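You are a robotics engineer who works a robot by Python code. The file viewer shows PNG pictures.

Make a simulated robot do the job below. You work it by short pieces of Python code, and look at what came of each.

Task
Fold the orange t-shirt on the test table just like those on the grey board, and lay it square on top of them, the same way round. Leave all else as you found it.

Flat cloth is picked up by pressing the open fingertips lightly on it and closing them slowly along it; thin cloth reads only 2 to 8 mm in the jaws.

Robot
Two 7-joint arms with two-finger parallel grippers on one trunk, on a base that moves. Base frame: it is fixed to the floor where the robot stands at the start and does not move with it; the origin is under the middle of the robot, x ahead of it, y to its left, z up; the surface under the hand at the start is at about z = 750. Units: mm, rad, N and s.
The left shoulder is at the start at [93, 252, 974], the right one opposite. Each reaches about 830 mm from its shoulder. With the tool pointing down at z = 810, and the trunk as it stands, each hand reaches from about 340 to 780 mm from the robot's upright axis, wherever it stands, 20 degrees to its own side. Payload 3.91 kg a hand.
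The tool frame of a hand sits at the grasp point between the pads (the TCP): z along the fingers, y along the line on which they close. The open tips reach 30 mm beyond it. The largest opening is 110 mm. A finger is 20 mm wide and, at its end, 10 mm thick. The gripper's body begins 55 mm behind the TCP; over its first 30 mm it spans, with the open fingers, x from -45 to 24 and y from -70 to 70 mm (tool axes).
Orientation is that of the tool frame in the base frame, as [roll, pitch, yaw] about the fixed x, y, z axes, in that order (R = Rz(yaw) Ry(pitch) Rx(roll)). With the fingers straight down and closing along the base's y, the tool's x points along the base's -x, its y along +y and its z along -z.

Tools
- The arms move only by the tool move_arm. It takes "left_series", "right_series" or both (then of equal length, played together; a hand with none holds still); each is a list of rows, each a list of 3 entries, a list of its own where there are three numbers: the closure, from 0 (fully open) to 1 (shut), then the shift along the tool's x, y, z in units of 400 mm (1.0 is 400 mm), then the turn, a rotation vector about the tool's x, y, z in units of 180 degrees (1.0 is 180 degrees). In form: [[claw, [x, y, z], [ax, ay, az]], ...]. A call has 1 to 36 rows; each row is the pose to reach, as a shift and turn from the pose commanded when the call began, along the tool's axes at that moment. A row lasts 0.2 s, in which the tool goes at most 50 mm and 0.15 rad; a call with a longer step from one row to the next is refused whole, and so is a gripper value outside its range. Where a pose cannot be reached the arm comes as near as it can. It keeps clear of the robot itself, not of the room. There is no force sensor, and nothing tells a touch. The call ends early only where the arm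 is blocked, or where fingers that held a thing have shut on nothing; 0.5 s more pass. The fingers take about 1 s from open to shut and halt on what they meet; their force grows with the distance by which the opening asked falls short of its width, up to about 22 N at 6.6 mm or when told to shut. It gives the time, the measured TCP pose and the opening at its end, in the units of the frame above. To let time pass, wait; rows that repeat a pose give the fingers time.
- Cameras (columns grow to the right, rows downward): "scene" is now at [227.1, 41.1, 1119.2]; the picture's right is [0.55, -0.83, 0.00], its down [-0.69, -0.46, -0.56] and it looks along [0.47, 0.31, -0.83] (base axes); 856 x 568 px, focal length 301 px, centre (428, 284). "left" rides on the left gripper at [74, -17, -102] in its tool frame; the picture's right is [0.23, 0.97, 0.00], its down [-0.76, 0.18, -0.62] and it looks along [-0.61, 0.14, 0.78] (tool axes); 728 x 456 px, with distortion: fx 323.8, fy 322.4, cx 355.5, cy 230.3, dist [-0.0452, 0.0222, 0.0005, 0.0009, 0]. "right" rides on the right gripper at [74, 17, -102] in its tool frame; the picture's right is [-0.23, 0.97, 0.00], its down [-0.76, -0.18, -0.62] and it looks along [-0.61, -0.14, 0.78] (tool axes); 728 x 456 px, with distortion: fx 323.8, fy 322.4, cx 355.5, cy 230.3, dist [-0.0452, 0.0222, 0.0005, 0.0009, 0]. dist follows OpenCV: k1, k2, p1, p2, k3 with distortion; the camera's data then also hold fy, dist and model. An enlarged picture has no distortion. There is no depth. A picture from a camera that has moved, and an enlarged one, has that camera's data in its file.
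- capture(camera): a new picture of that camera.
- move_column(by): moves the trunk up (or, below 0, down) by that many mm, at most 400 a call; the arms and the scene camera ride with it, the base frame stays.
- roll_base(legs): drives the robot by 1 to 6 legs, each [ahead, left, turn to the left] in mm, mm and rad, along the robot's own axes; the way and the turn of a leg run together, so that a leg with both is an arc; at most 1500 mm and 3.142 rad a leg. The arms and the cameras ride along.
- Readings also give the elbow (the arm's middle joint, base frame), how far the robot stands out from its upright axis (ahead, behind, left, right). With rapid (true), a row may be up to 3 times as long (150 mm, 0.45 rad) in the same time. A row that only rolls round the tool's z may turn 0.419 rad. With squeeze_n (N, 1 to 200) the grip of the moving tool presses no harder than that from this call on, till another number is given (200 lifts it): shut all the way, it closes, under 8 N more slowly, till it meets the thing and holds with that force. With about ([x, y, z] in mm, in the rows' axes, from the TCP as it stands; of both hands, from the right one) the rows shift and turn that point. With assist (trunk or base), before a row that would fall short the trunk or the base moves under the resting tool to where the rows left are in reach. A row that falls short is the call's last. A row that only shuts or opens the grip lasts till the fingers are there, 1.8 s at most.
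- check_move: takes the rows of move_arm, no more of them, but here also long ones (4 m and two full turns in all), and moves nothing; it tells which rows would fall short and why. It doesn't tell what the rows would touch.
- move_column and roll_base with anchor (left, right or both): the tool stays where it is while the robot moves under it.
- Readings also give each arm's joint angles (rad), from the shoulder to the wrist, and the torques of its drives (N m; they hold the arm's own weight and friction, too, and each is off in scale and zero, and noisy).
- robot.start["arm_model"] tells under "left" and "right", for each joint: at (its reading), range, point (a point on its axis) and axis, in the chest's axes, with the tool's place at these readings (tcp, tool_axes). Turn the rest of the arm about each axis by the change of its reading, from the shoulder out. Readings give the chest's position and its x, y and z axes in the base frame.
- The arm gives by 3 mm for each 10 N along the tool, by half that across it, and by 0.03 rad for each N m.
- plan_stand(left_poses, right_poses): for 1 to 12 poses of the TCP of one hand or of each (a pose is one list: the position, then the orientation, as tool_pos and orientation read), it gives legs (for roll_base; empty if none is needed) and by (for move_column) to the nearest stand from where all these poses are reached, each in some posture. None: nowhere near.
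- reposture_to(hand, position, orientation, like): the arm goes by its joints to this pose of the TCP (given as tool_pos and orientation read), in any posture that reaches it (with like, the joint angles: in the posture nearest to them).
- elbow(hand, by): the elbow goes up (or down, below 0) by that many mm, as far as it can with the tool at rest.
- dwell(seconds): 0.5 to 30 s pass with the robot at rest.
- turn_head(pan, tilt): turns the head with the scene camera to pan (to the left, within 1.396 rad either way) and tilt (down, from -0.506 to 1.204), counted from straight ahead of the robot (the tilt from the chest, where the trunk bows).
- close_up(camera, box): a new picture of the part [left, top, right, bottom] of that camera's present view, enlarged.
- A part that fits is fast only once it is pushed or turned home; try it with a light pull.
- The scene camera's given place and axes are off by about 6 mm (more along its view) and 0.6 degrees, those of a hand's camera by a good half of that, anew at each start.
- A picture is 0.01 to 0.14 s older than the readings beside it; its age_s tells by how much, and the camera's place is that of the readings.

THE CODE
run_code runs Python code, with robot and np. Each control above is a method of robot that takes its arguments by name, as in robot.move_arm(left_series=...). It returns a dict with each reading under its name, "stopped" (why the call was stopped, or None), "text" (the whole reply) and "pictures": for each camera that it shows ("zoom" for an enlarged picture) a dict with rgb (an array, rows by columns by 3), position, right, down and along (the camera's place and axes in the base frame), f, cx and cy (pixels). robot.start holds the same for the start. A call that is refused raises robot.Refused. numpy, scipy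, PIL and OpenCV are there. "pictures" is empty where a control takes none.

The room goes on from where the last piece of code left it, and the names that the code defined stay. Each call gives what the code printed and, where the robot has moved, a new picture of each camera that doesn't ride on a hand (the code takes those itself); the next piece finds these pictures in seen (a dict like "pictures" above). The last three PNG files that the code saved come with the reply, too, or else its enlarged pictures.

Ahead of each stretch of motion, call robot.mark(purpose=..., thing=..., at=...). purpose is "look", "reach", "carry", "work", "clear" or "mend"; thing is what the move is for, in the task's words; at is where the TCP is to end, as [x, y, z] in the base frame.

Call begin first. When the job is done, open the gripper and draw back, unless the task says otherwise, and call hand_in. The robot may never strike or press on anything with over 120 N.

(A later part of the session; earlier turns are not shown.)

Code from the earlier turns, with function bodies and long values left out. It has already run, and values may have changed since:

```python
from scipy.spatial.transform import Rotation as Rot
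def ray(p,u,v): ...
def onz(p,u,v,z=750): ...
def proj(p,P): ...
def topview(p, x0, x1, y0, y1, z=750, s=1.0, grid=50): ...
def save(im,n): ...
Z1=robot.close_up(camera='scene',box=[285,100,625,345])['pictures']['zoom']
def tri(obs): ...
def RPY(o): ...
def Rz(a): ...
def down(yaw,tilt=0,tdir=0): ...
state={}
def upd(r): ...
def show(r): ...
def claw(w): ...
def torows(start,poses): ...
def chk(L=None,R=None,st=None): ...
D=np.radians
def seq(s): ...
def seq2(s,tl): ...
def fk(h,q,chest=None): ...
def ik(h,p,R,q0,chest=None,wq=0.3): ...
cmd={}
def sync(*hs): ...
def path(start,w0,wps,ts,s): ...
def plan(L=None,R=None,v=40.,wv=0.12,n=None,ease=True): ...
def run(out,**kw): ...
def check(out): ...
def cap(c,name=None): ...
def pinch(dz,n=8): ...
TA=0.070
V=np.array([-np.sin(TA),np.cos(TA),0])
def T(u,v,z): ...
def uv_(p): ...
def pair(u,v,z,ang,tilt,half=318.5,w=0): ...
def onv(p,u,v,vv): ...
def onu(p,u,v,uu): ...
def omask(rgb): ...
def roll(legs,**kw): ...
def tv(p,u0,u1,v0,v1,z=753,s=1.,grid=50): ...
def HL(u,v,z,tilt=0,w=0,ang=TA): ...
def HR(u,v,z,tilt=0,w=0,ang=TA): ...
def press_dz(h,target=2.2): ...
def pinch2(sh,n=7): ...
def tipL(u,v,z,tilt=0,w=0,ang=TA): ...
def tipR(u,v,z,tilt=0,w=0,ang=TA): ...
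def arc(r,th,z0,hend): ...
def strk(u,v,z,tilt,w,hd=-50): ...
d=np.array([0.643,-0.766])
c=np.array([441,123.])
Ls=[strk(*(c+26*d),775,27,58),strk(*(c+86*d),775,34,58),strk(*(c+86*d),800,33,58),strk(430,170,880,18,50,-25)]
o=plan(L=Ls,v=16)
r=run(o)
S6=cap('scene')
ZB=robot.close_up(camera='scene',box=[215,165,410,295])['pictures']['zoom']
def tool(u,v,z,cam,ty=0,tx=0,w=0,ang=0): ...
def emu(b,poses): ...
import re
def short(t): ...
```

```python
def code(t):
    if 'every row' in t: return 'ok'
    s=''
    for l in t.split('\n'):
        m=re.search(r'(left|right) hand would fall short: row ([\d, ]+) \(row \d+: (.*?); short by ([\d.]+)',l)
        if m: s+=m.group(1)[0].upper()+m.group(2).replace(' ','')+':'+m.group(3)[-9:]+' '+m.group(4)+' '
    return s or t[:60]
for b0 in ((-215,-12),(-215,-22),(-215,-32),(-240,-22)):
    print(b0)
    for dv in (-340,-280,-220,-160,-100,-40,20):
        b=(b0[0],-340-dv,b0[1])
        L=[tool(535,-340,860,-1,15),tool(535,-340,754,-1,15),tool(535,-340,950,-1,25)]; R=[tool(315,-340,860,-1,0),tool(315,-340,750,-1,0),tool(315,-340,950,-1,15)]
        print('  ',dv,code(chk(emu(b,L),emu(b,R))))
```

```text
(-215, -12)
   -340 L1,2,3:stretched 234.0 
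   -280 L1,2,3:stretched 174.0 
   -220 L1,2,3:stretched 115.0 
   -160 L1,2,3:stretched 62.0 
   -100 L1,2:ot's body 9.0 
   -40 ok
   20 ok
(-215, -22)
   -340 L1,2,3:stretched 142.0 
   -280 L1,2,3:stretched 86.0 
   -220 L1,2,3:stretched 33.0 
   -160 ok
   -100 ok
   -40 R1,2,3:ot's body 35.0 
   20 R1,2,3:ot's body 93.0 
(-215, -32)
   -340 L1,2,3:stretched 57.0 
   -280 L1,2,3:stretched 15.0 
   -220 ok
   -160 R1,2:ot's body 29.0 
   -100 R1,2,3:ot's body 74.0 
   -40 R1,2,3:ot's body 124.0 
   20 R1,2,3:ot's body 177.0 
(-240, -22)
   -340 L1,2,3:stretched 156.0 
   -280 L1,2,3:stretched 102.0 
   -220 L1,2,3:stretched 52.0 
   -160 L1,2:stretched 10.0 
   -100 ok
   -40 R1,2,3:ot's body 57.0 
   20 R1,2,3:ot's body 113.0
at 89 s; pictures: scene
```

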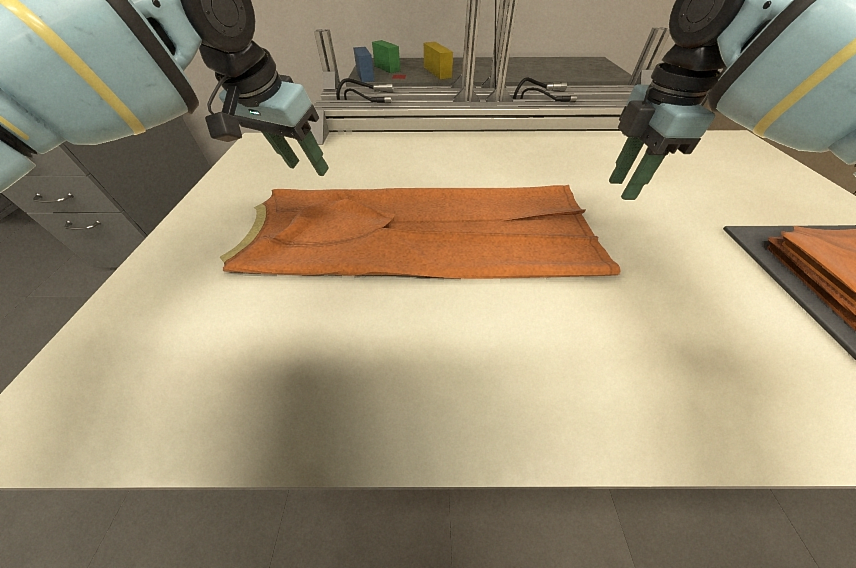

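```python
def leg_to(u,v,hd):
    b=state['base']; tgt=T(u,v,0); th=(TA+D(hd))-b[2]
    d=Rz(-(b[2]+th/2)).apply(tgt-np.r_[b[:2],0]); k=1 if abs(th)<1e-4 else (th/2)/np.sin(th/2)
    return [float(d[0]*k),float(d[1]*k),float(th)]
def where():
    b=state['base']; print('base',uv_(np.r_[b[:2],0])[:2],round(np.degrees(b[2]-TA),1))
    for h in ('left','right'):
        p,R=state[h]; print(h,'tip',uv_(p+R.apply([0,0,30])),'w',state['r'][h+'_gripper_width'])
robot.mark(purpose='reach',thing='orange t-shirt: hem corners',at=T(535,-340,790).tolist())
lg=leg_to(-215,-265,-12); print(lg)
r=roll([lg]); where(); print(r['clock'],r['stands out'])
S7=cap('scene'); L5=cap('left'); R7=cap('right','right.png')
save(tv(S7,0,650,-950,450,z=760,s=0.9),'top2.png')
```

```text
[108.2489257882861, -231.32298853057807, -0.20243951023931955]
base [-216.96 -259.16] -11.8
left tip [ 532.89 -222.59  880.5 ] w 50.5
right tip [ 380.72 -717.46  861.  ] w 36.5
92.0 [750.0, 320.0, 440.0, 470.0]
at 92 s; pictures: scene, right.png, top2.png
```

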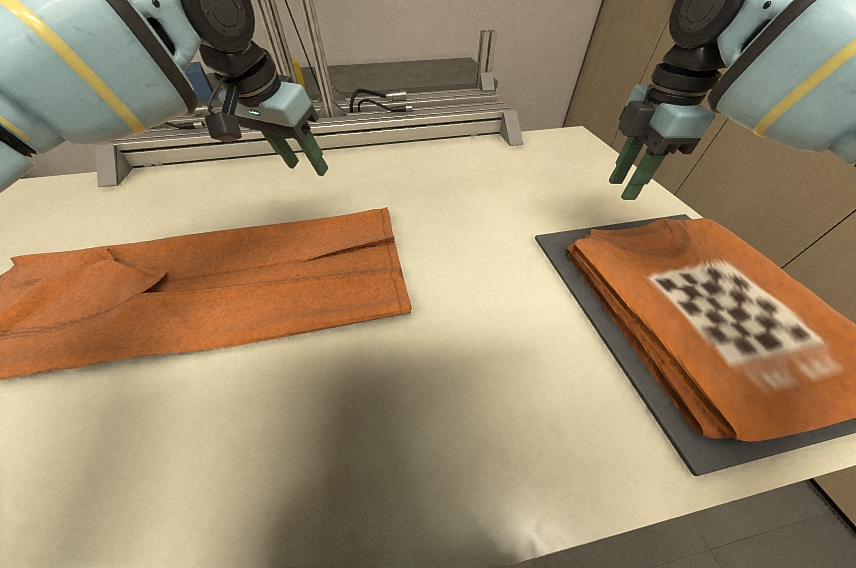

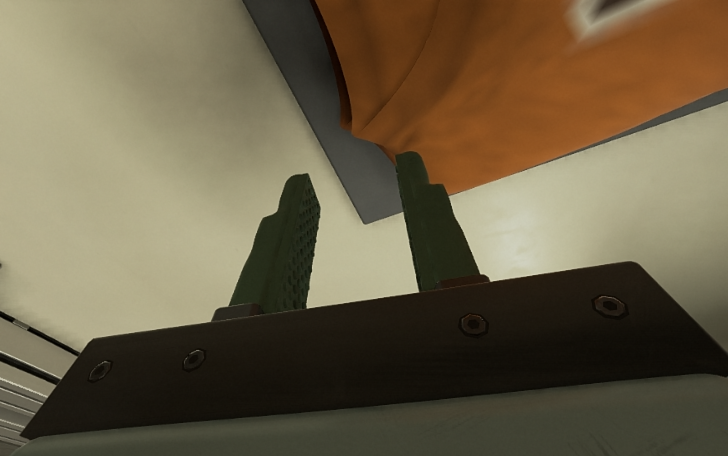

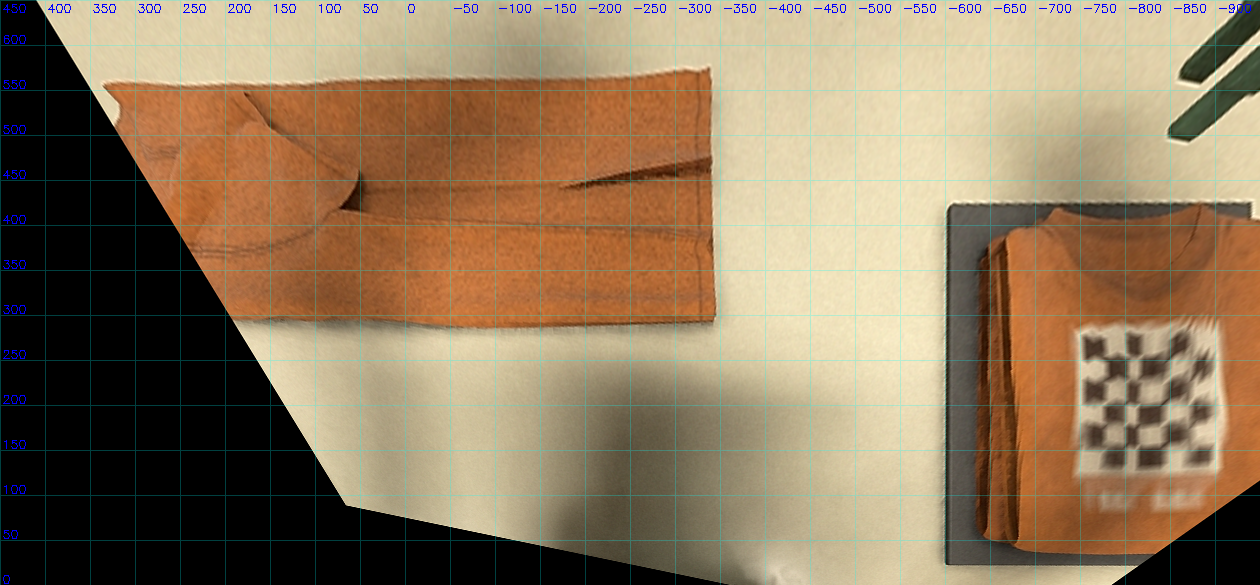

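```python
ZS7=robot.close_up(camera='scene',box=[520,195,856,485])['pictures']['zoom']; save(ZS7['rgb'],'z1.png')
ZS8=robot.close_up(camera='scene',box=[540,205,700,310])['pictures']['zoom']; save(ZS8['rgb'],'z2.png')
save(np.hstack([tv(p,0,450,-950,-580,z=797,s=1.6) for p in (ZS7,Z1)]),'top2.png')
```

```text
at 92 s; pictures: z1.png, z2.png, top2.png
```

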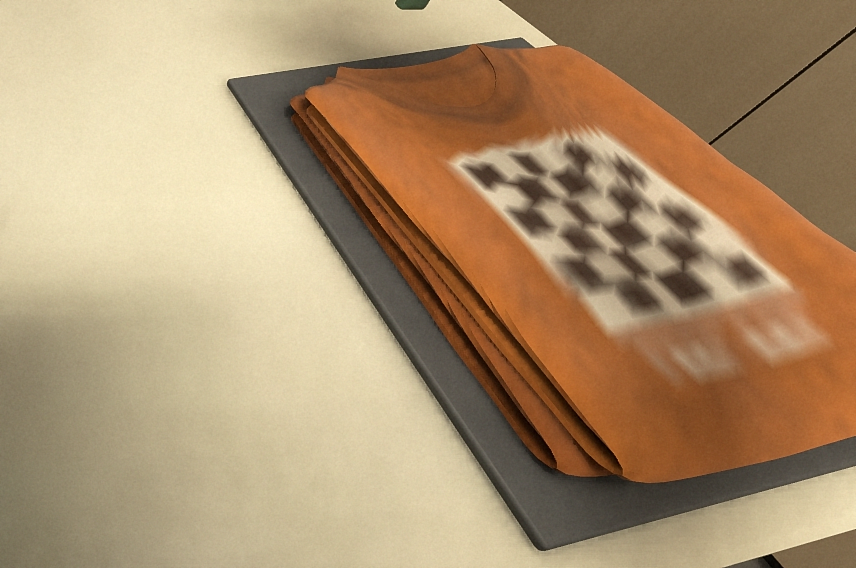

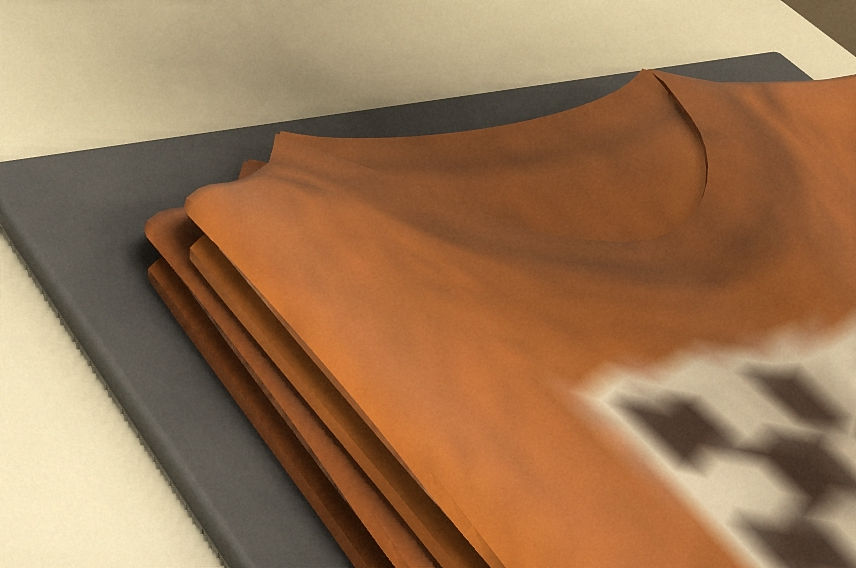

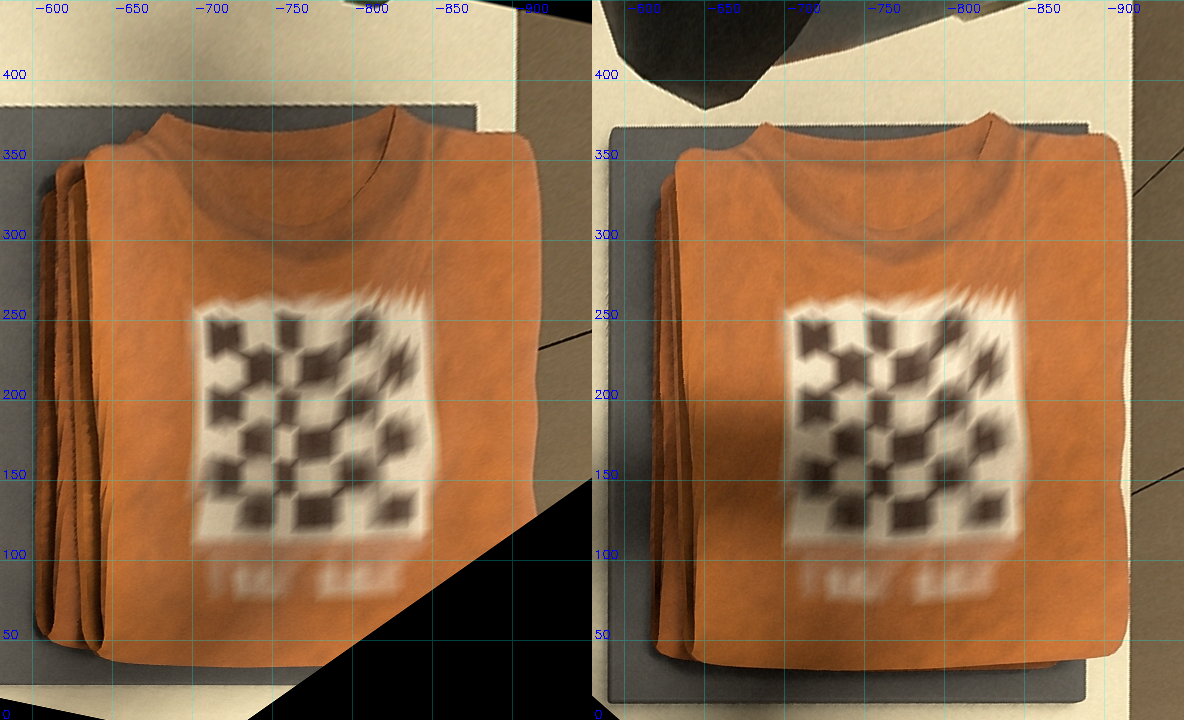

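```python
robot.mark(purpose='reach',thing='orange t-shirt: hem corners',at=T(533,-335,790).tolist())
for t in (8,12,15):
    o=plan(L=[tool(533,-300,860,-1,t+3,w=40),tool(533,-337,800,-1,t,w=36),tool(533,-337,752,-1,t,w=36)],R=[tool(330,-450,865,-1,0,w=36,ang=25),tool(313,-337,800,-1,0,w=36),tool(313,-337,750,-1,0,w=36)],v=35); check(o)
```

```text
17 rows: left hand would fall short: row 13, 14, 15, 16, 17 (row 13: the arm is stretched; short by 19.0 mm and 0.017 rad; the last pose is in reach with the trunk moved by -50.0 mm; with assist the robot looks for a place from which the rows are in reach)
17 rows: every row is in reach
17 rows: every row is in reach
at 92 s; pictures: scene
```

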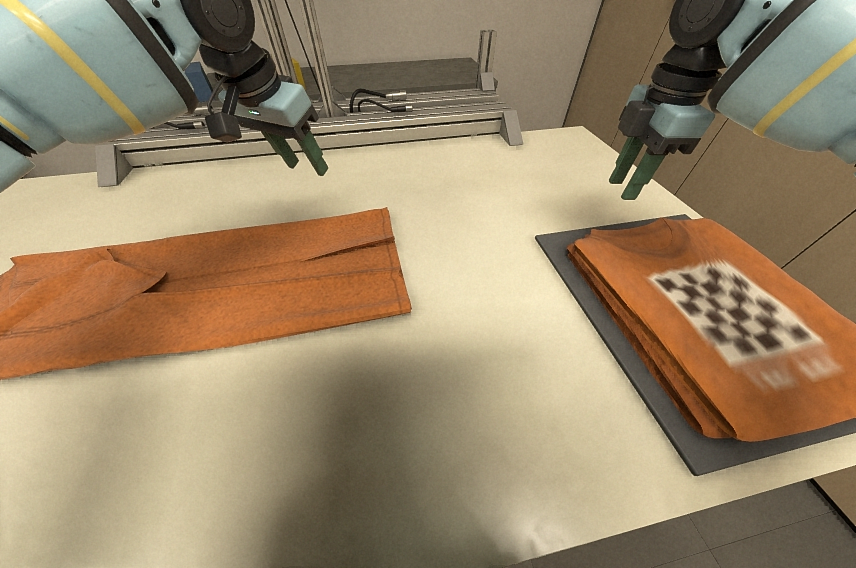

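```python
tl=14
o=plan(L=[tool(533,-300,860,-1,tl+2,w=40),tool(533,-337,795,-1,tl,w=36)],R=[tool(330,-450,865,-1,0,w=36,ang=25),tool(313,-337,795,-1,0,w=36)],v=35)
r=run(o); where()
L5=cap('left','left.png'); R5=cap('right','right.png')
save(np.hstack([tv(L5,440,620,-420,-240,z=757,s=3.2,grid=20),tv(R5,240,420,-420,-240,z=755,s=3.2,grid=20)]),'top2.png')
```

```text
left err [-0.73 -0.4  -0.51] 0.006
right err [ 0.1  -0.02 -1.1 ] 0.005
base [-216.88 -259.47] -11.8
left tip [ 532.18 -337.37  794.47] w 36.5
right tip [ 313.   -337.13  793.9 ] w 36.5
at 95 s; pictures: scene, left.png, right.png, top2.png
```

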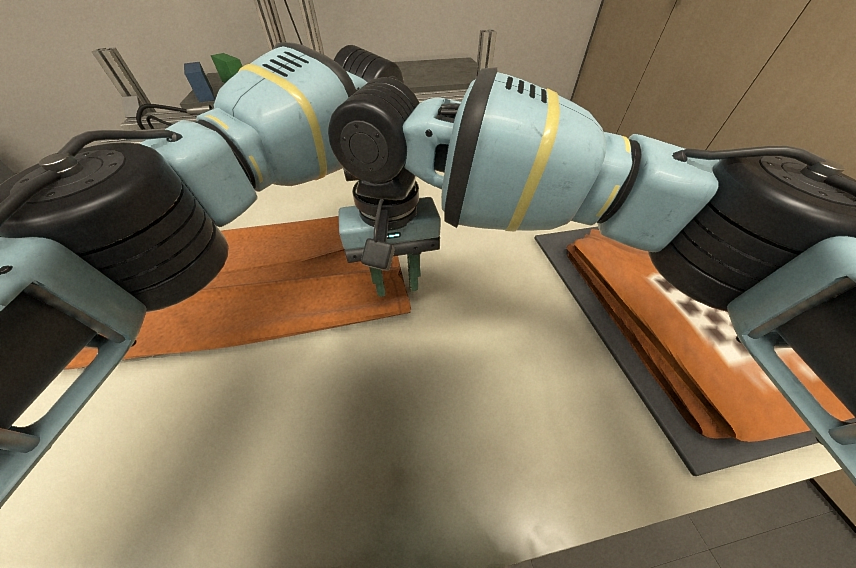

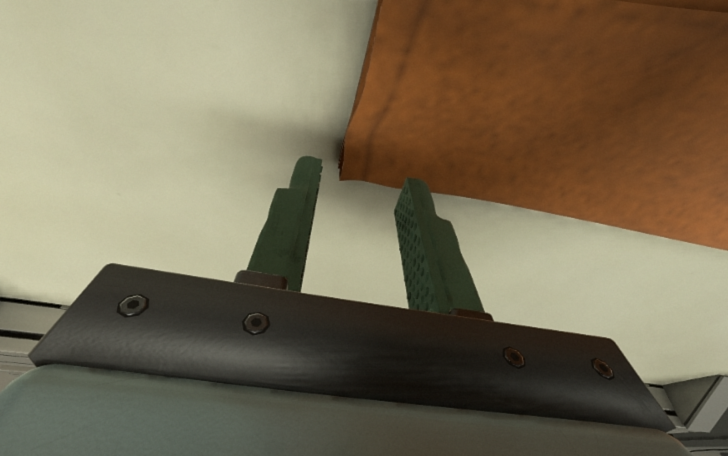

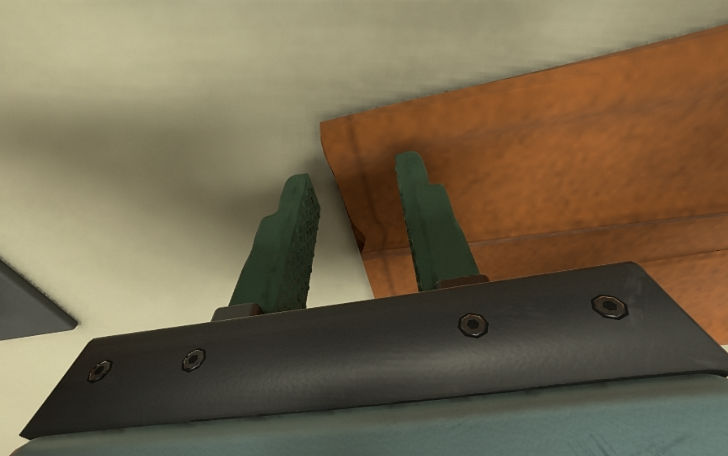

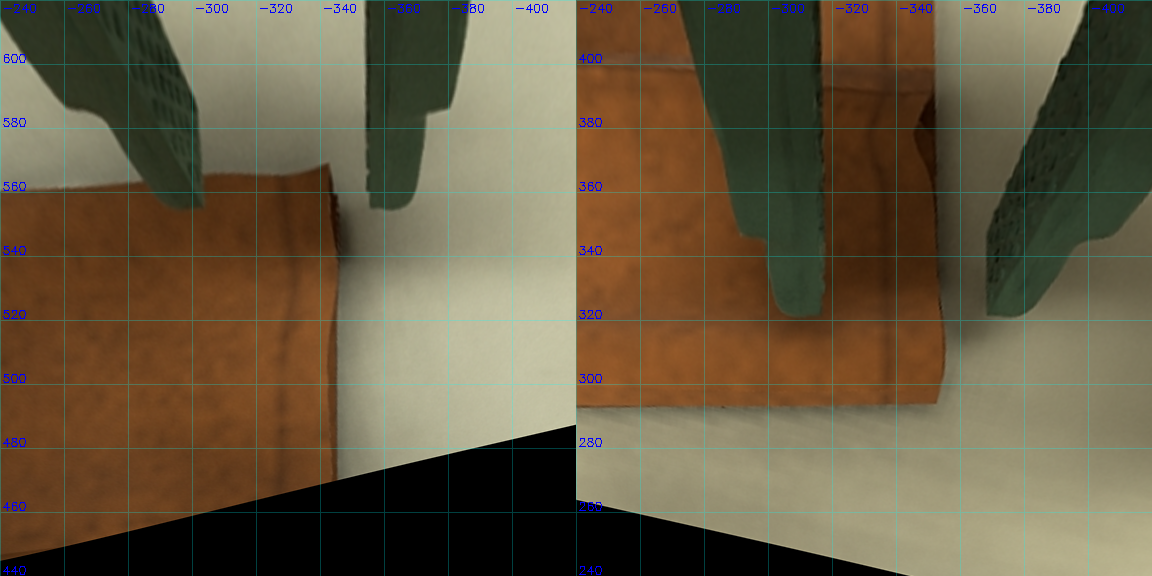

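```python
o=plan(L=[tool(534,-332,768,-1,tl,3,w=36),tool(534,-332,754.5,-1,tl,3,w=36)],R=[tool(315,-338,764,-1,0,3,w=36),tool(315,-338,749.5,-1,0,3,w=36)],v=14)
r=run(o); where()
L5=cap('left'); R5=cap('right'); save(np.hstack([L5['rgb'][60:300,200:540],R5['rgb'][60:300,200:540]]),'z0.png')
print(press_dz('left'),press_dz('right'))
```

```text
left err [-0.48 -0.74  2.43] 0.005
right err [ 0.02 -0.49  1.84] 0.003
base [-216.88 -259.47] -11.8
left tip [ 533.53 -332.77  756.94] w 36.7
right tip [ 315.04 -338.55  751.34] w 36.5
0.23102090883940019 -0.35888604263727775
at 97 s; pictures: scene, z0.png
```

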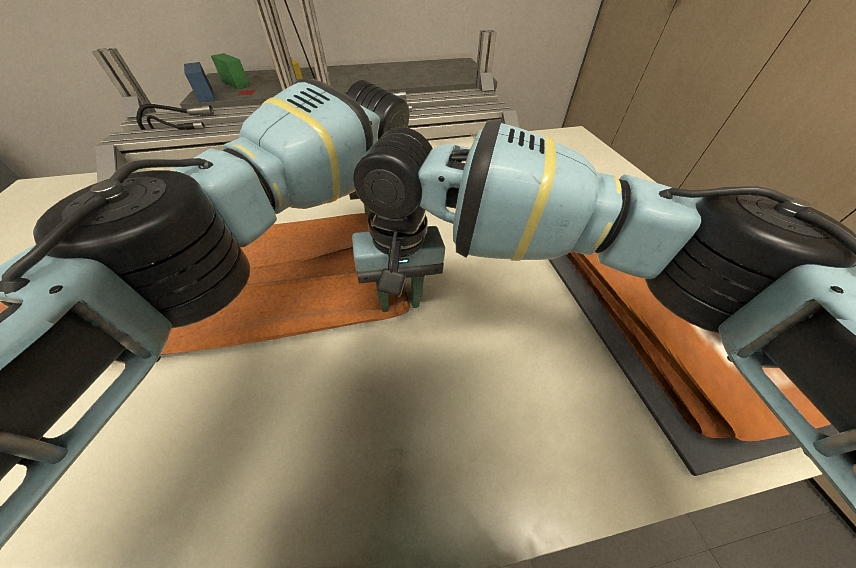

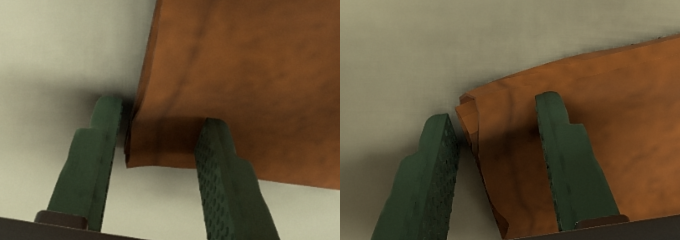

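```python
r=pinch2({'left':V*9,'right':V*9},n=8); where()
L5=cap('left'); R5=cap('right')
ZA=robot.close_up(camera='left',box=[260,80,480,240])['pictures']['zoom']; ZB=robot.close_up(camera='right',box=[250,70,470,230])['pictures']['zoom']
save(np.hstack([ZA['rgb'],ZB['rgb']]),'z0.png')
```

```text
left dz 0.2
right dz -0.4
left err [-0.45 -1.41  3.3 ] 0.006
right err [ 0.45 -0.77  2.1 ] 0.003
base [-216.88 -259.47] -11.8
left tip [ 533.5  -324.51  758.04] w 6.5
right tip [ 315.49 -329.79  751.24] w 4.3
at 99 s; pictures: scene, z0.png
```

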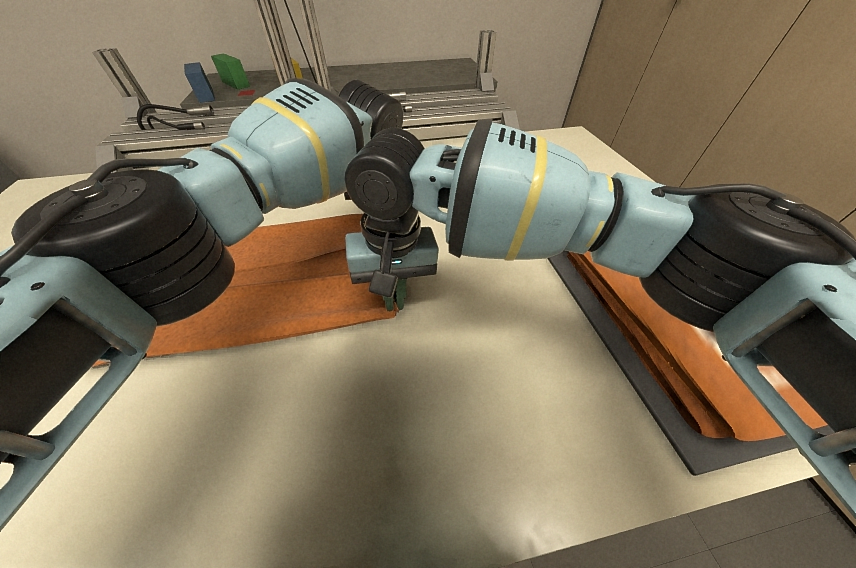

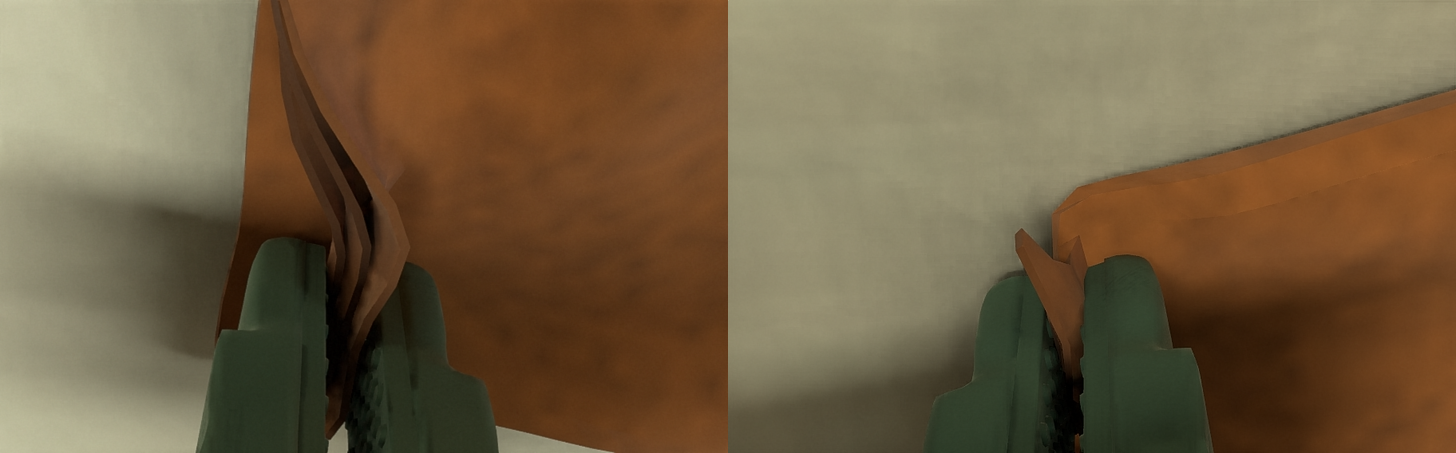

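```python
vb=-259.5
def both(v,z,tl=14,tr=0,tx=0,w=0,du=0,dv=0): return tool(534+du,v+2.5+dv,z+4,-1,tl,tx,w=w),tool(315+du,v-2.5-dv,z,-1,tr,tx,w=w)
def chk2(ps): 
    return code(robot.check_move(left_series=torows(cmd['left'],[p[0] for p in ps]),right_series=torows(cmd['right'],[p[1] for p in ps]))['text'])
for dv in (-130,-110,-90):
    print(dv,[chk2([both(-327,800),both(vb+dv,885,t)]) for t in (14,25)])
for dv in (0,20,40,60,80):
    print(dv,[chk2([both(-327,885),both(vb+dv,775,14,tr,tx)]) for tr,tx in ((0,0),(12,0),(0,-15),(0,15))])
```

```text
-130 ["L2:ot's body 62.0 ", 'ok']
-110 ['L2:stretched 43.0 ', 'ok']
-90 ['L2:stretched 17.0 ', 'ok']
0 ['ok', 'ok', "R2:ot's body 34.0 ", 'ok']
20 ['ok', 'ok', "R2:ot's body 56.0 ", 'ok']
40 ["R2:ot's body 14.0 ", 'ok', "R2:ot's body 75.0 ", 'ok']
60 ["R2:ot's body 45.0 ", "R2:ot's body 9.0 ", "R2:ot's body 94.0 ", 'ok']
80 ["R2:ot's body 69.0 ", "R2:ot's body 45.0 ", "R2:ot's body 113.0 ", 'ok']
at 99 s; pictures: scene
```

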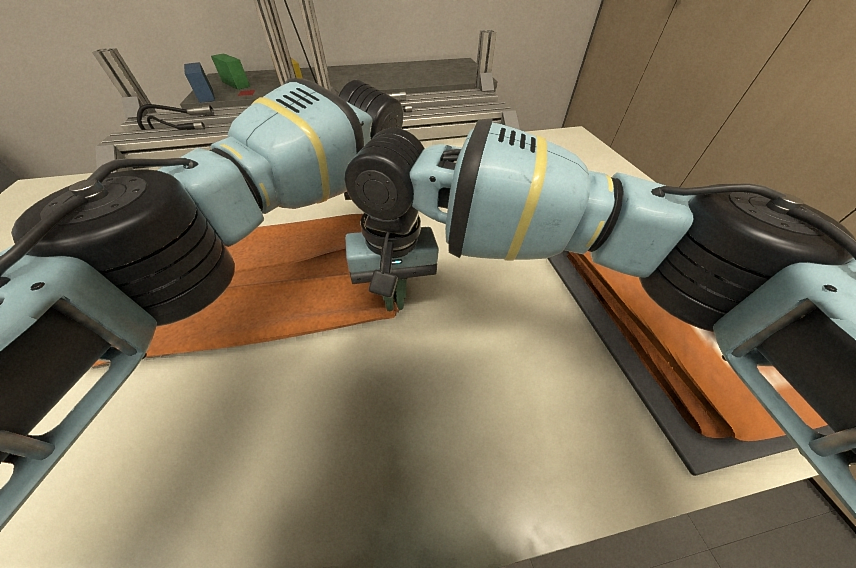

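```python
robot.mark(purpose='work',thing='orange t-shirt: fold the hem half over the collar half',at=T(534,280,805).tolist())
ps=[both(-322,800,15,0,2),both(-322,885,18,5,0)]
o=plan(L=[p[0] for p in ps],R=[p[1] for p in ps],v=20); check(o)
r=run(o); where()
L5=cap('left','left.png'); R5=cap('right','right.png'); S8=cap('scene')
save(tv(S8,200,650,-450,450,z=760,s=1.3),'top2.png')
```

```text
9 rows: every row is in reach
left err [ 0.11 -1.68  0.27] 0.006
right err [ 0.48 -0.64 -0.69] 0.005
base [-216.88 -259.47] -11.8
left tip [ 533.96 -321.1   889.26] w 3.5
right tip [ 315.34 -325.17  884.31] w 4.3
at 102 s; pictures: scene, left.png, right.png, top2.png
```

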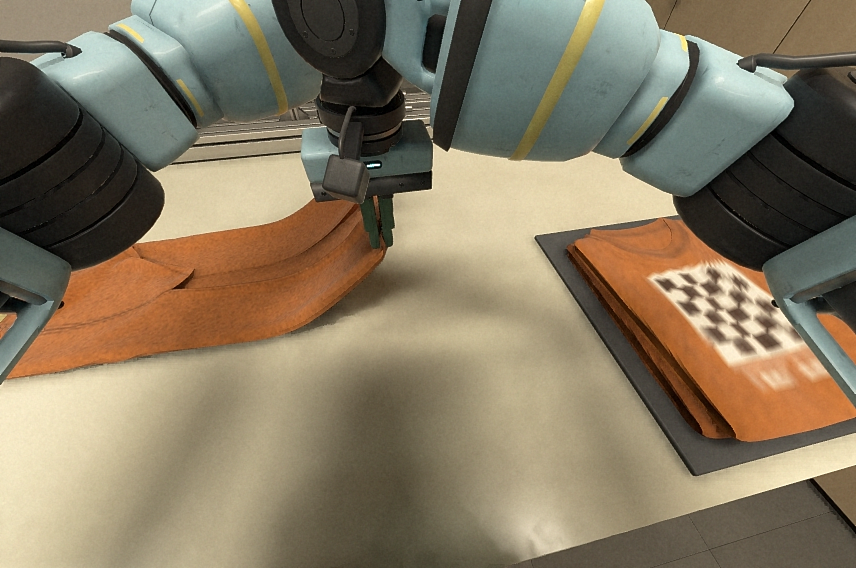

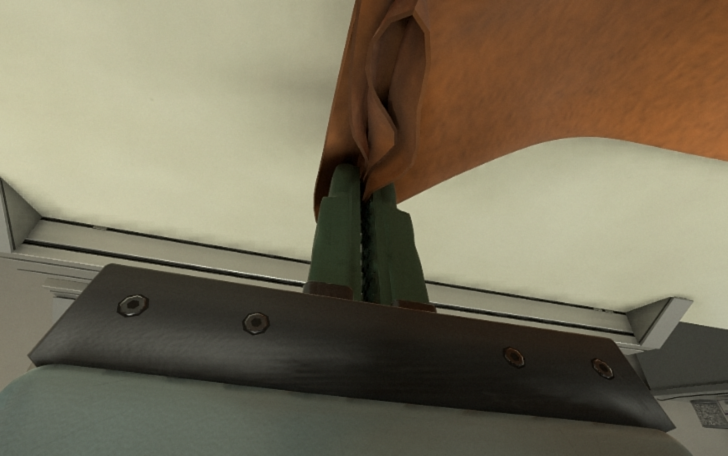

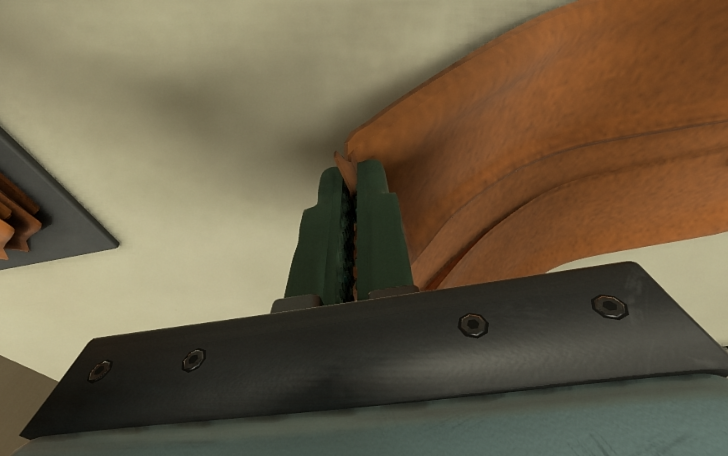

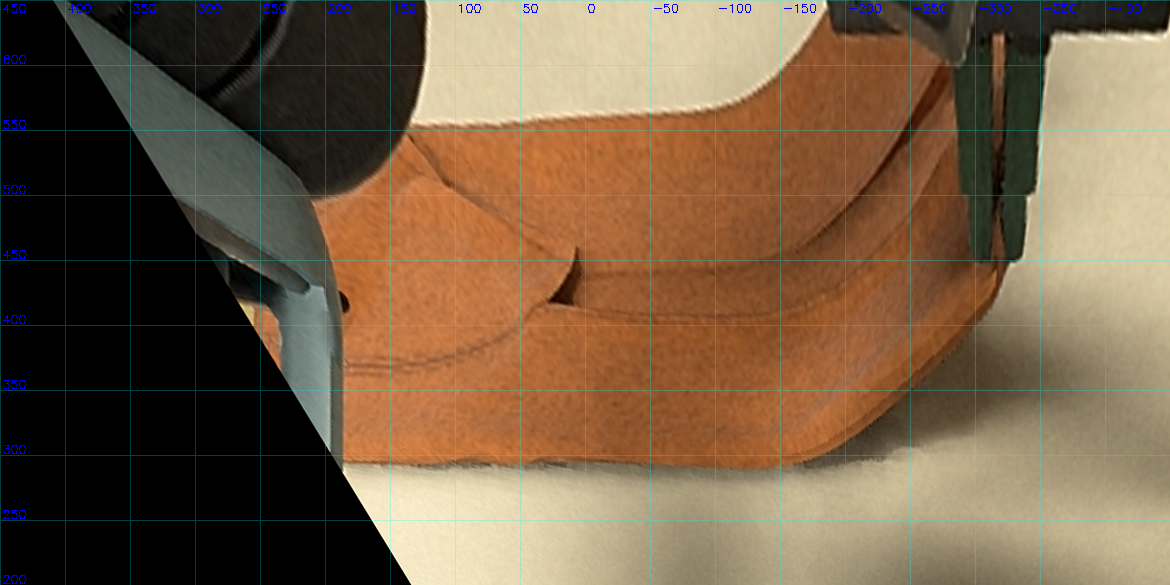

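```python
ZA=robot.close_up(camera='left',box=[250,60,490,240])['pictures']['zoom']
ZB=robot.close_up(camera='scene',box=[290,170,440,300])['pictures']['zoom']
save(ZA['rgb'],'z0.png'); save(ZB['rgb'],'z1.png')
```

```text
at 102 s; pictures: z0.png, z1.png
```

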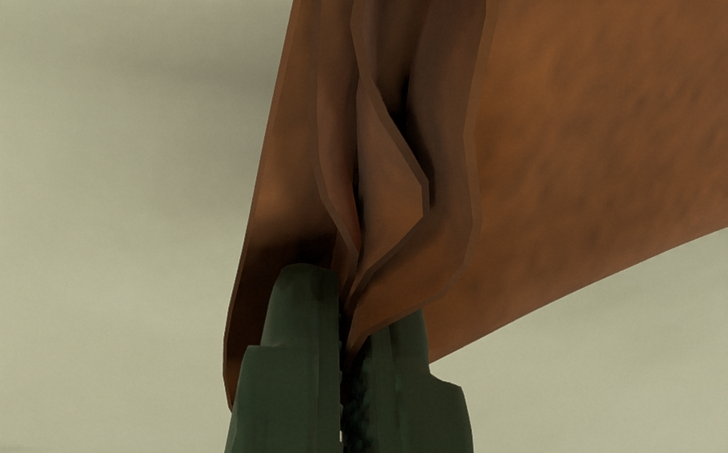

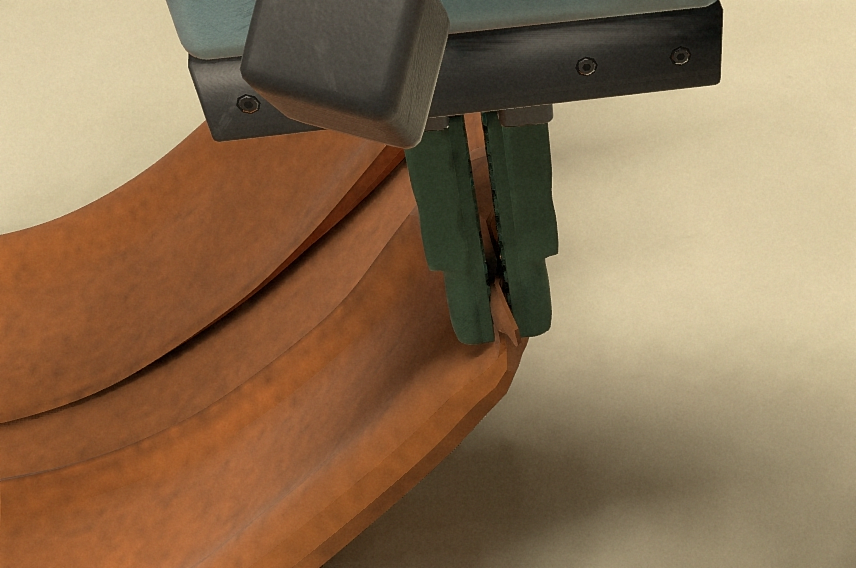

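```python
b=uv_(np.r_[state['base'][:2],0]); lg=leg_to(b[0],b[1]+400,-11.8); print(lg)
r=roll([lg]); where()
L5=cap('left','left.png'); R5=cap('right','right.png'); S8=cap('scene')
save(tv(S8,200,650,-450,450,z=760,s=1.3),'top2.png')
```

```text
[-81.80843418362073, 391.5448634529947, 5.114826466912081e-05]
base [-215.62  133.11] -11.4
left tip [532.48  81.6  889.05] w 3.5
right tip [314.45  75.36 884.41] w 4.3
at 106 s; pictures: scene, left.png, right.png, top2.png
```

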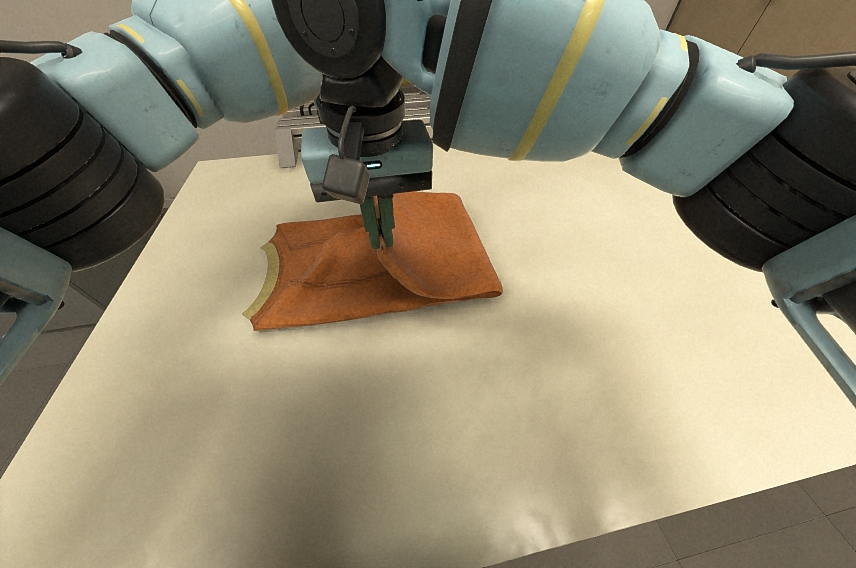

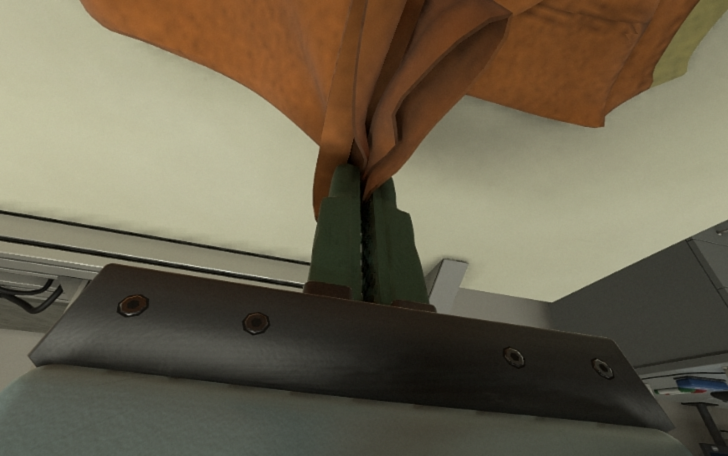

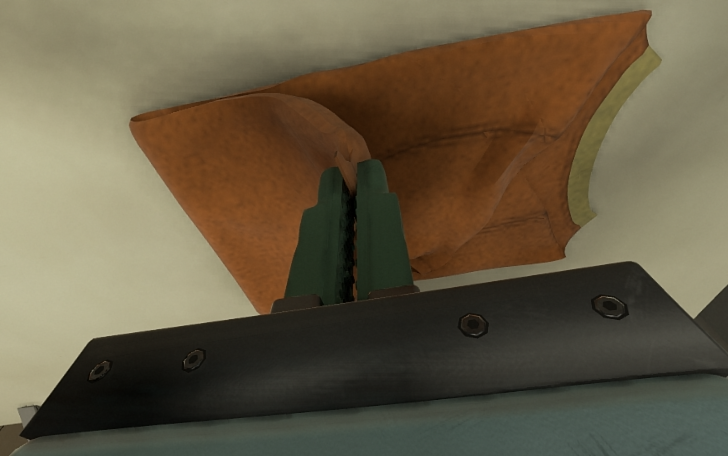

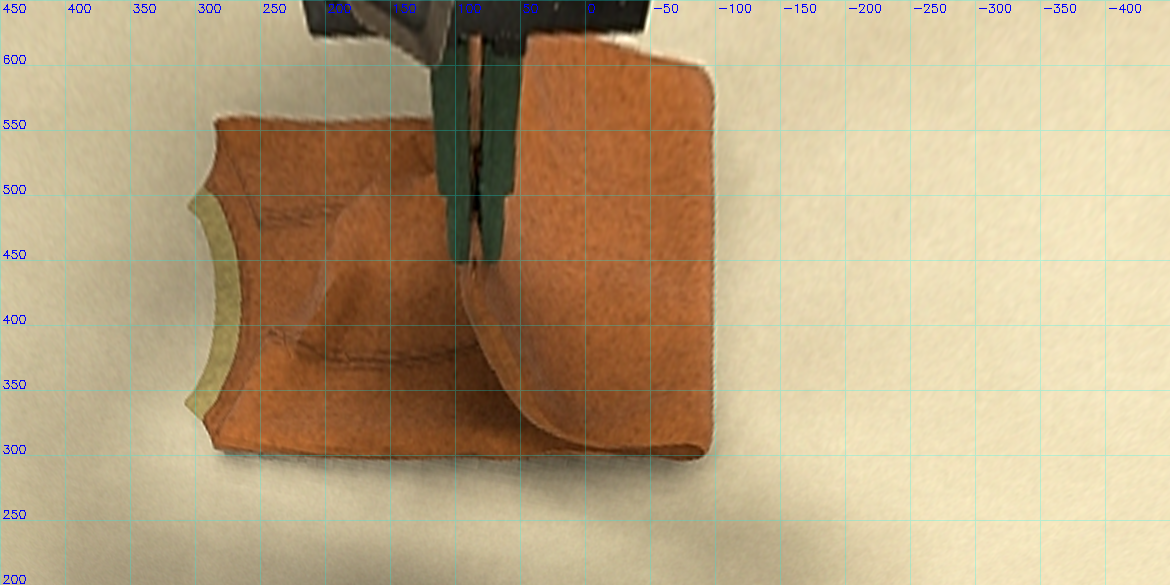

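```python
print('far sh',uv_(onz(L5,604,126,768)),'near sh',uv_(onz(R5,651,12,762)),'col',uv_(onz(R5,661,60,754)),uv_(onz(R5,597,215,755)),'bend',uv_(onz(R5,130,121,770)),uv_(onz(R5,258,305,772)),uv_(onz(L5,82,12,772)))
print('near edge',uv_(onz(R5,500,36,760)),uv_(onz(R5,330,70,760)),'far edge',uv_(onz(L5,520,112,765)))
b=uv_(np.r_[state['base'][:2],0]); lg=leg_to(b[0],b[1]+72,-11.4)
r=roll([lg]); where()
L5=cap('left'); R5=cap('right','right.png'); S8=cap('scene')
save(tv(S8,200,650,-250,450,z=765,s=1.6),'top2.png')
```

```text
far sh [540.62 278.43 768.  ] near sh [310.14 277.76 762.  ] col [347.81 303.6  754.  ] [502.88 299.82 755.  ] bend [294.63 -95.81 770.  ] [ 546.42 -103.23  772.  ] [ 552.6  -103.93  772.  ]
near edge [302.81 182.29 760.  ] [298.23  62.7  760.  ] far edge [549.23 209.73 765.  ]
base [-218.73  203.1 ] -11.1
left tip [532.42 153.58 888.85] w 3.5
right tip [314.17 147.16 884.21] w 4.3
at 107 s; pictures: scene, right.png, top2.png
```

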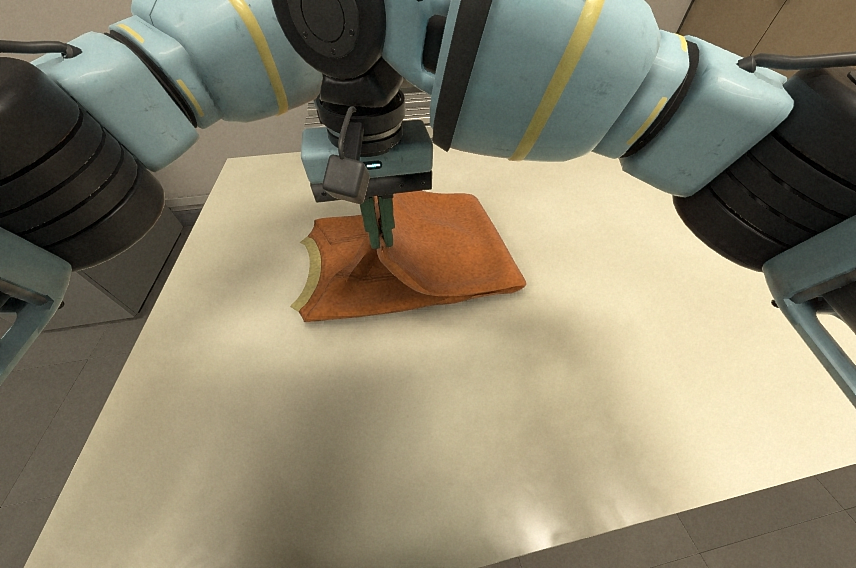

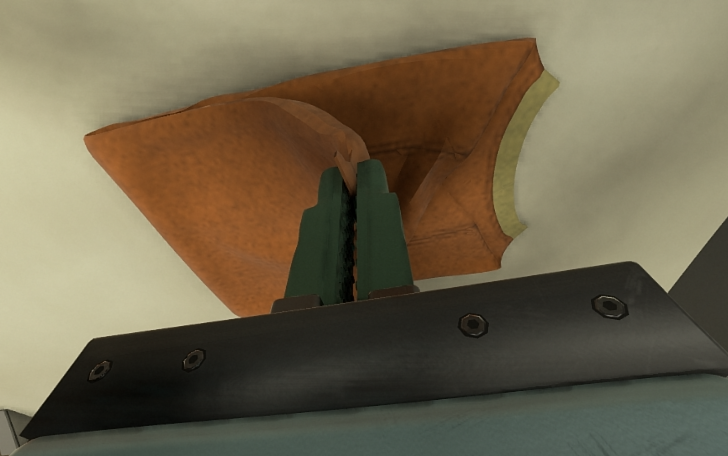

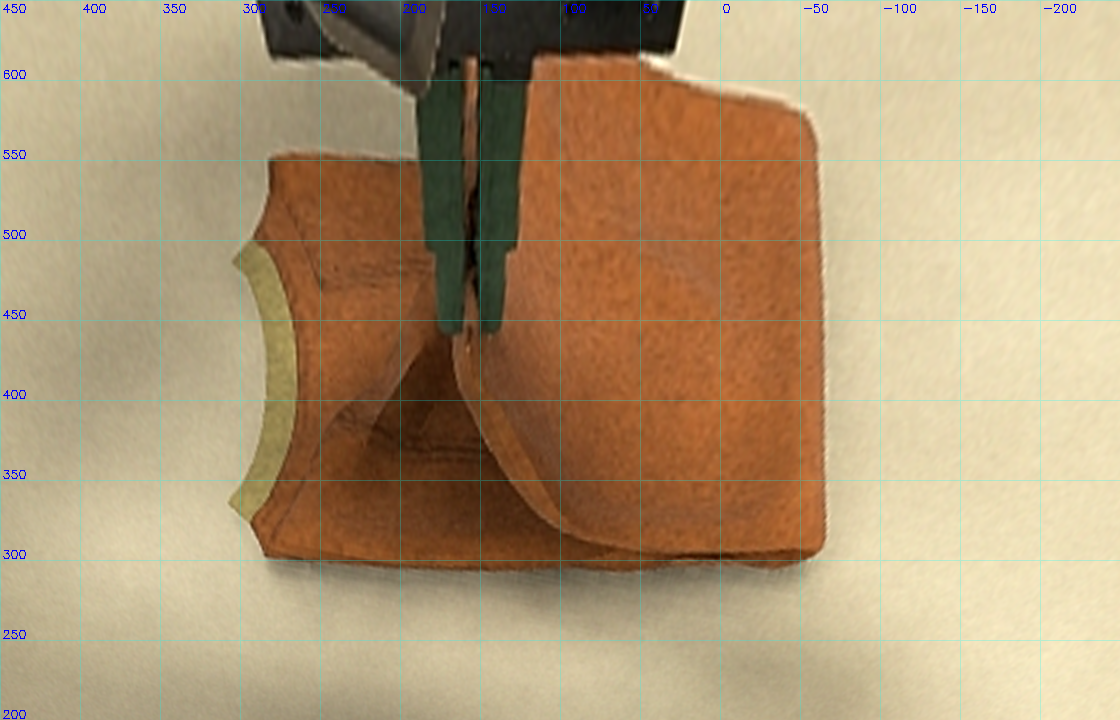

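```python
for tr,tx in ((14,0),(18,0),(14,6)):
    ps=[both(200,838,16,10,tx/3,dv=0.5),both(236,800,14,tr-1,tx*0.8,dv=0.5),both(250,779,14,tr,tx,dv=0.5)]
    o=plan(L=[p[0] for p in ps],R=[p[1] for p in ps],v=16)
    t=code(robot.check_move(left_series=torows(cmd['left'],o['left']),right_series=torows(cmd['right'],o['right']))['text']); print(tr,tx,t)
    if t=='ok': break
if t=='ok':
    r=run(o); where()
    L5=cap('left','left.png'); R5=cap('right','right.png'); S8=cap('scene')
    save(tv(S8,200,650,-250,450,z=768,s=1.6),'top2.png')
```

```text
14 0 ok
left err [ 0.24 -0.22  0.29] 0.003
right err [ 0.49  0.58 -0.21] 0.005
base [-218.81  203.4 ] -11.1
left tip [534.16 252.82 783.27] w 3.5
right tip [315.43 247.65 778.77] w 4.3
at 110 s; pictures: scene, left.png, right.png, top2.png
```

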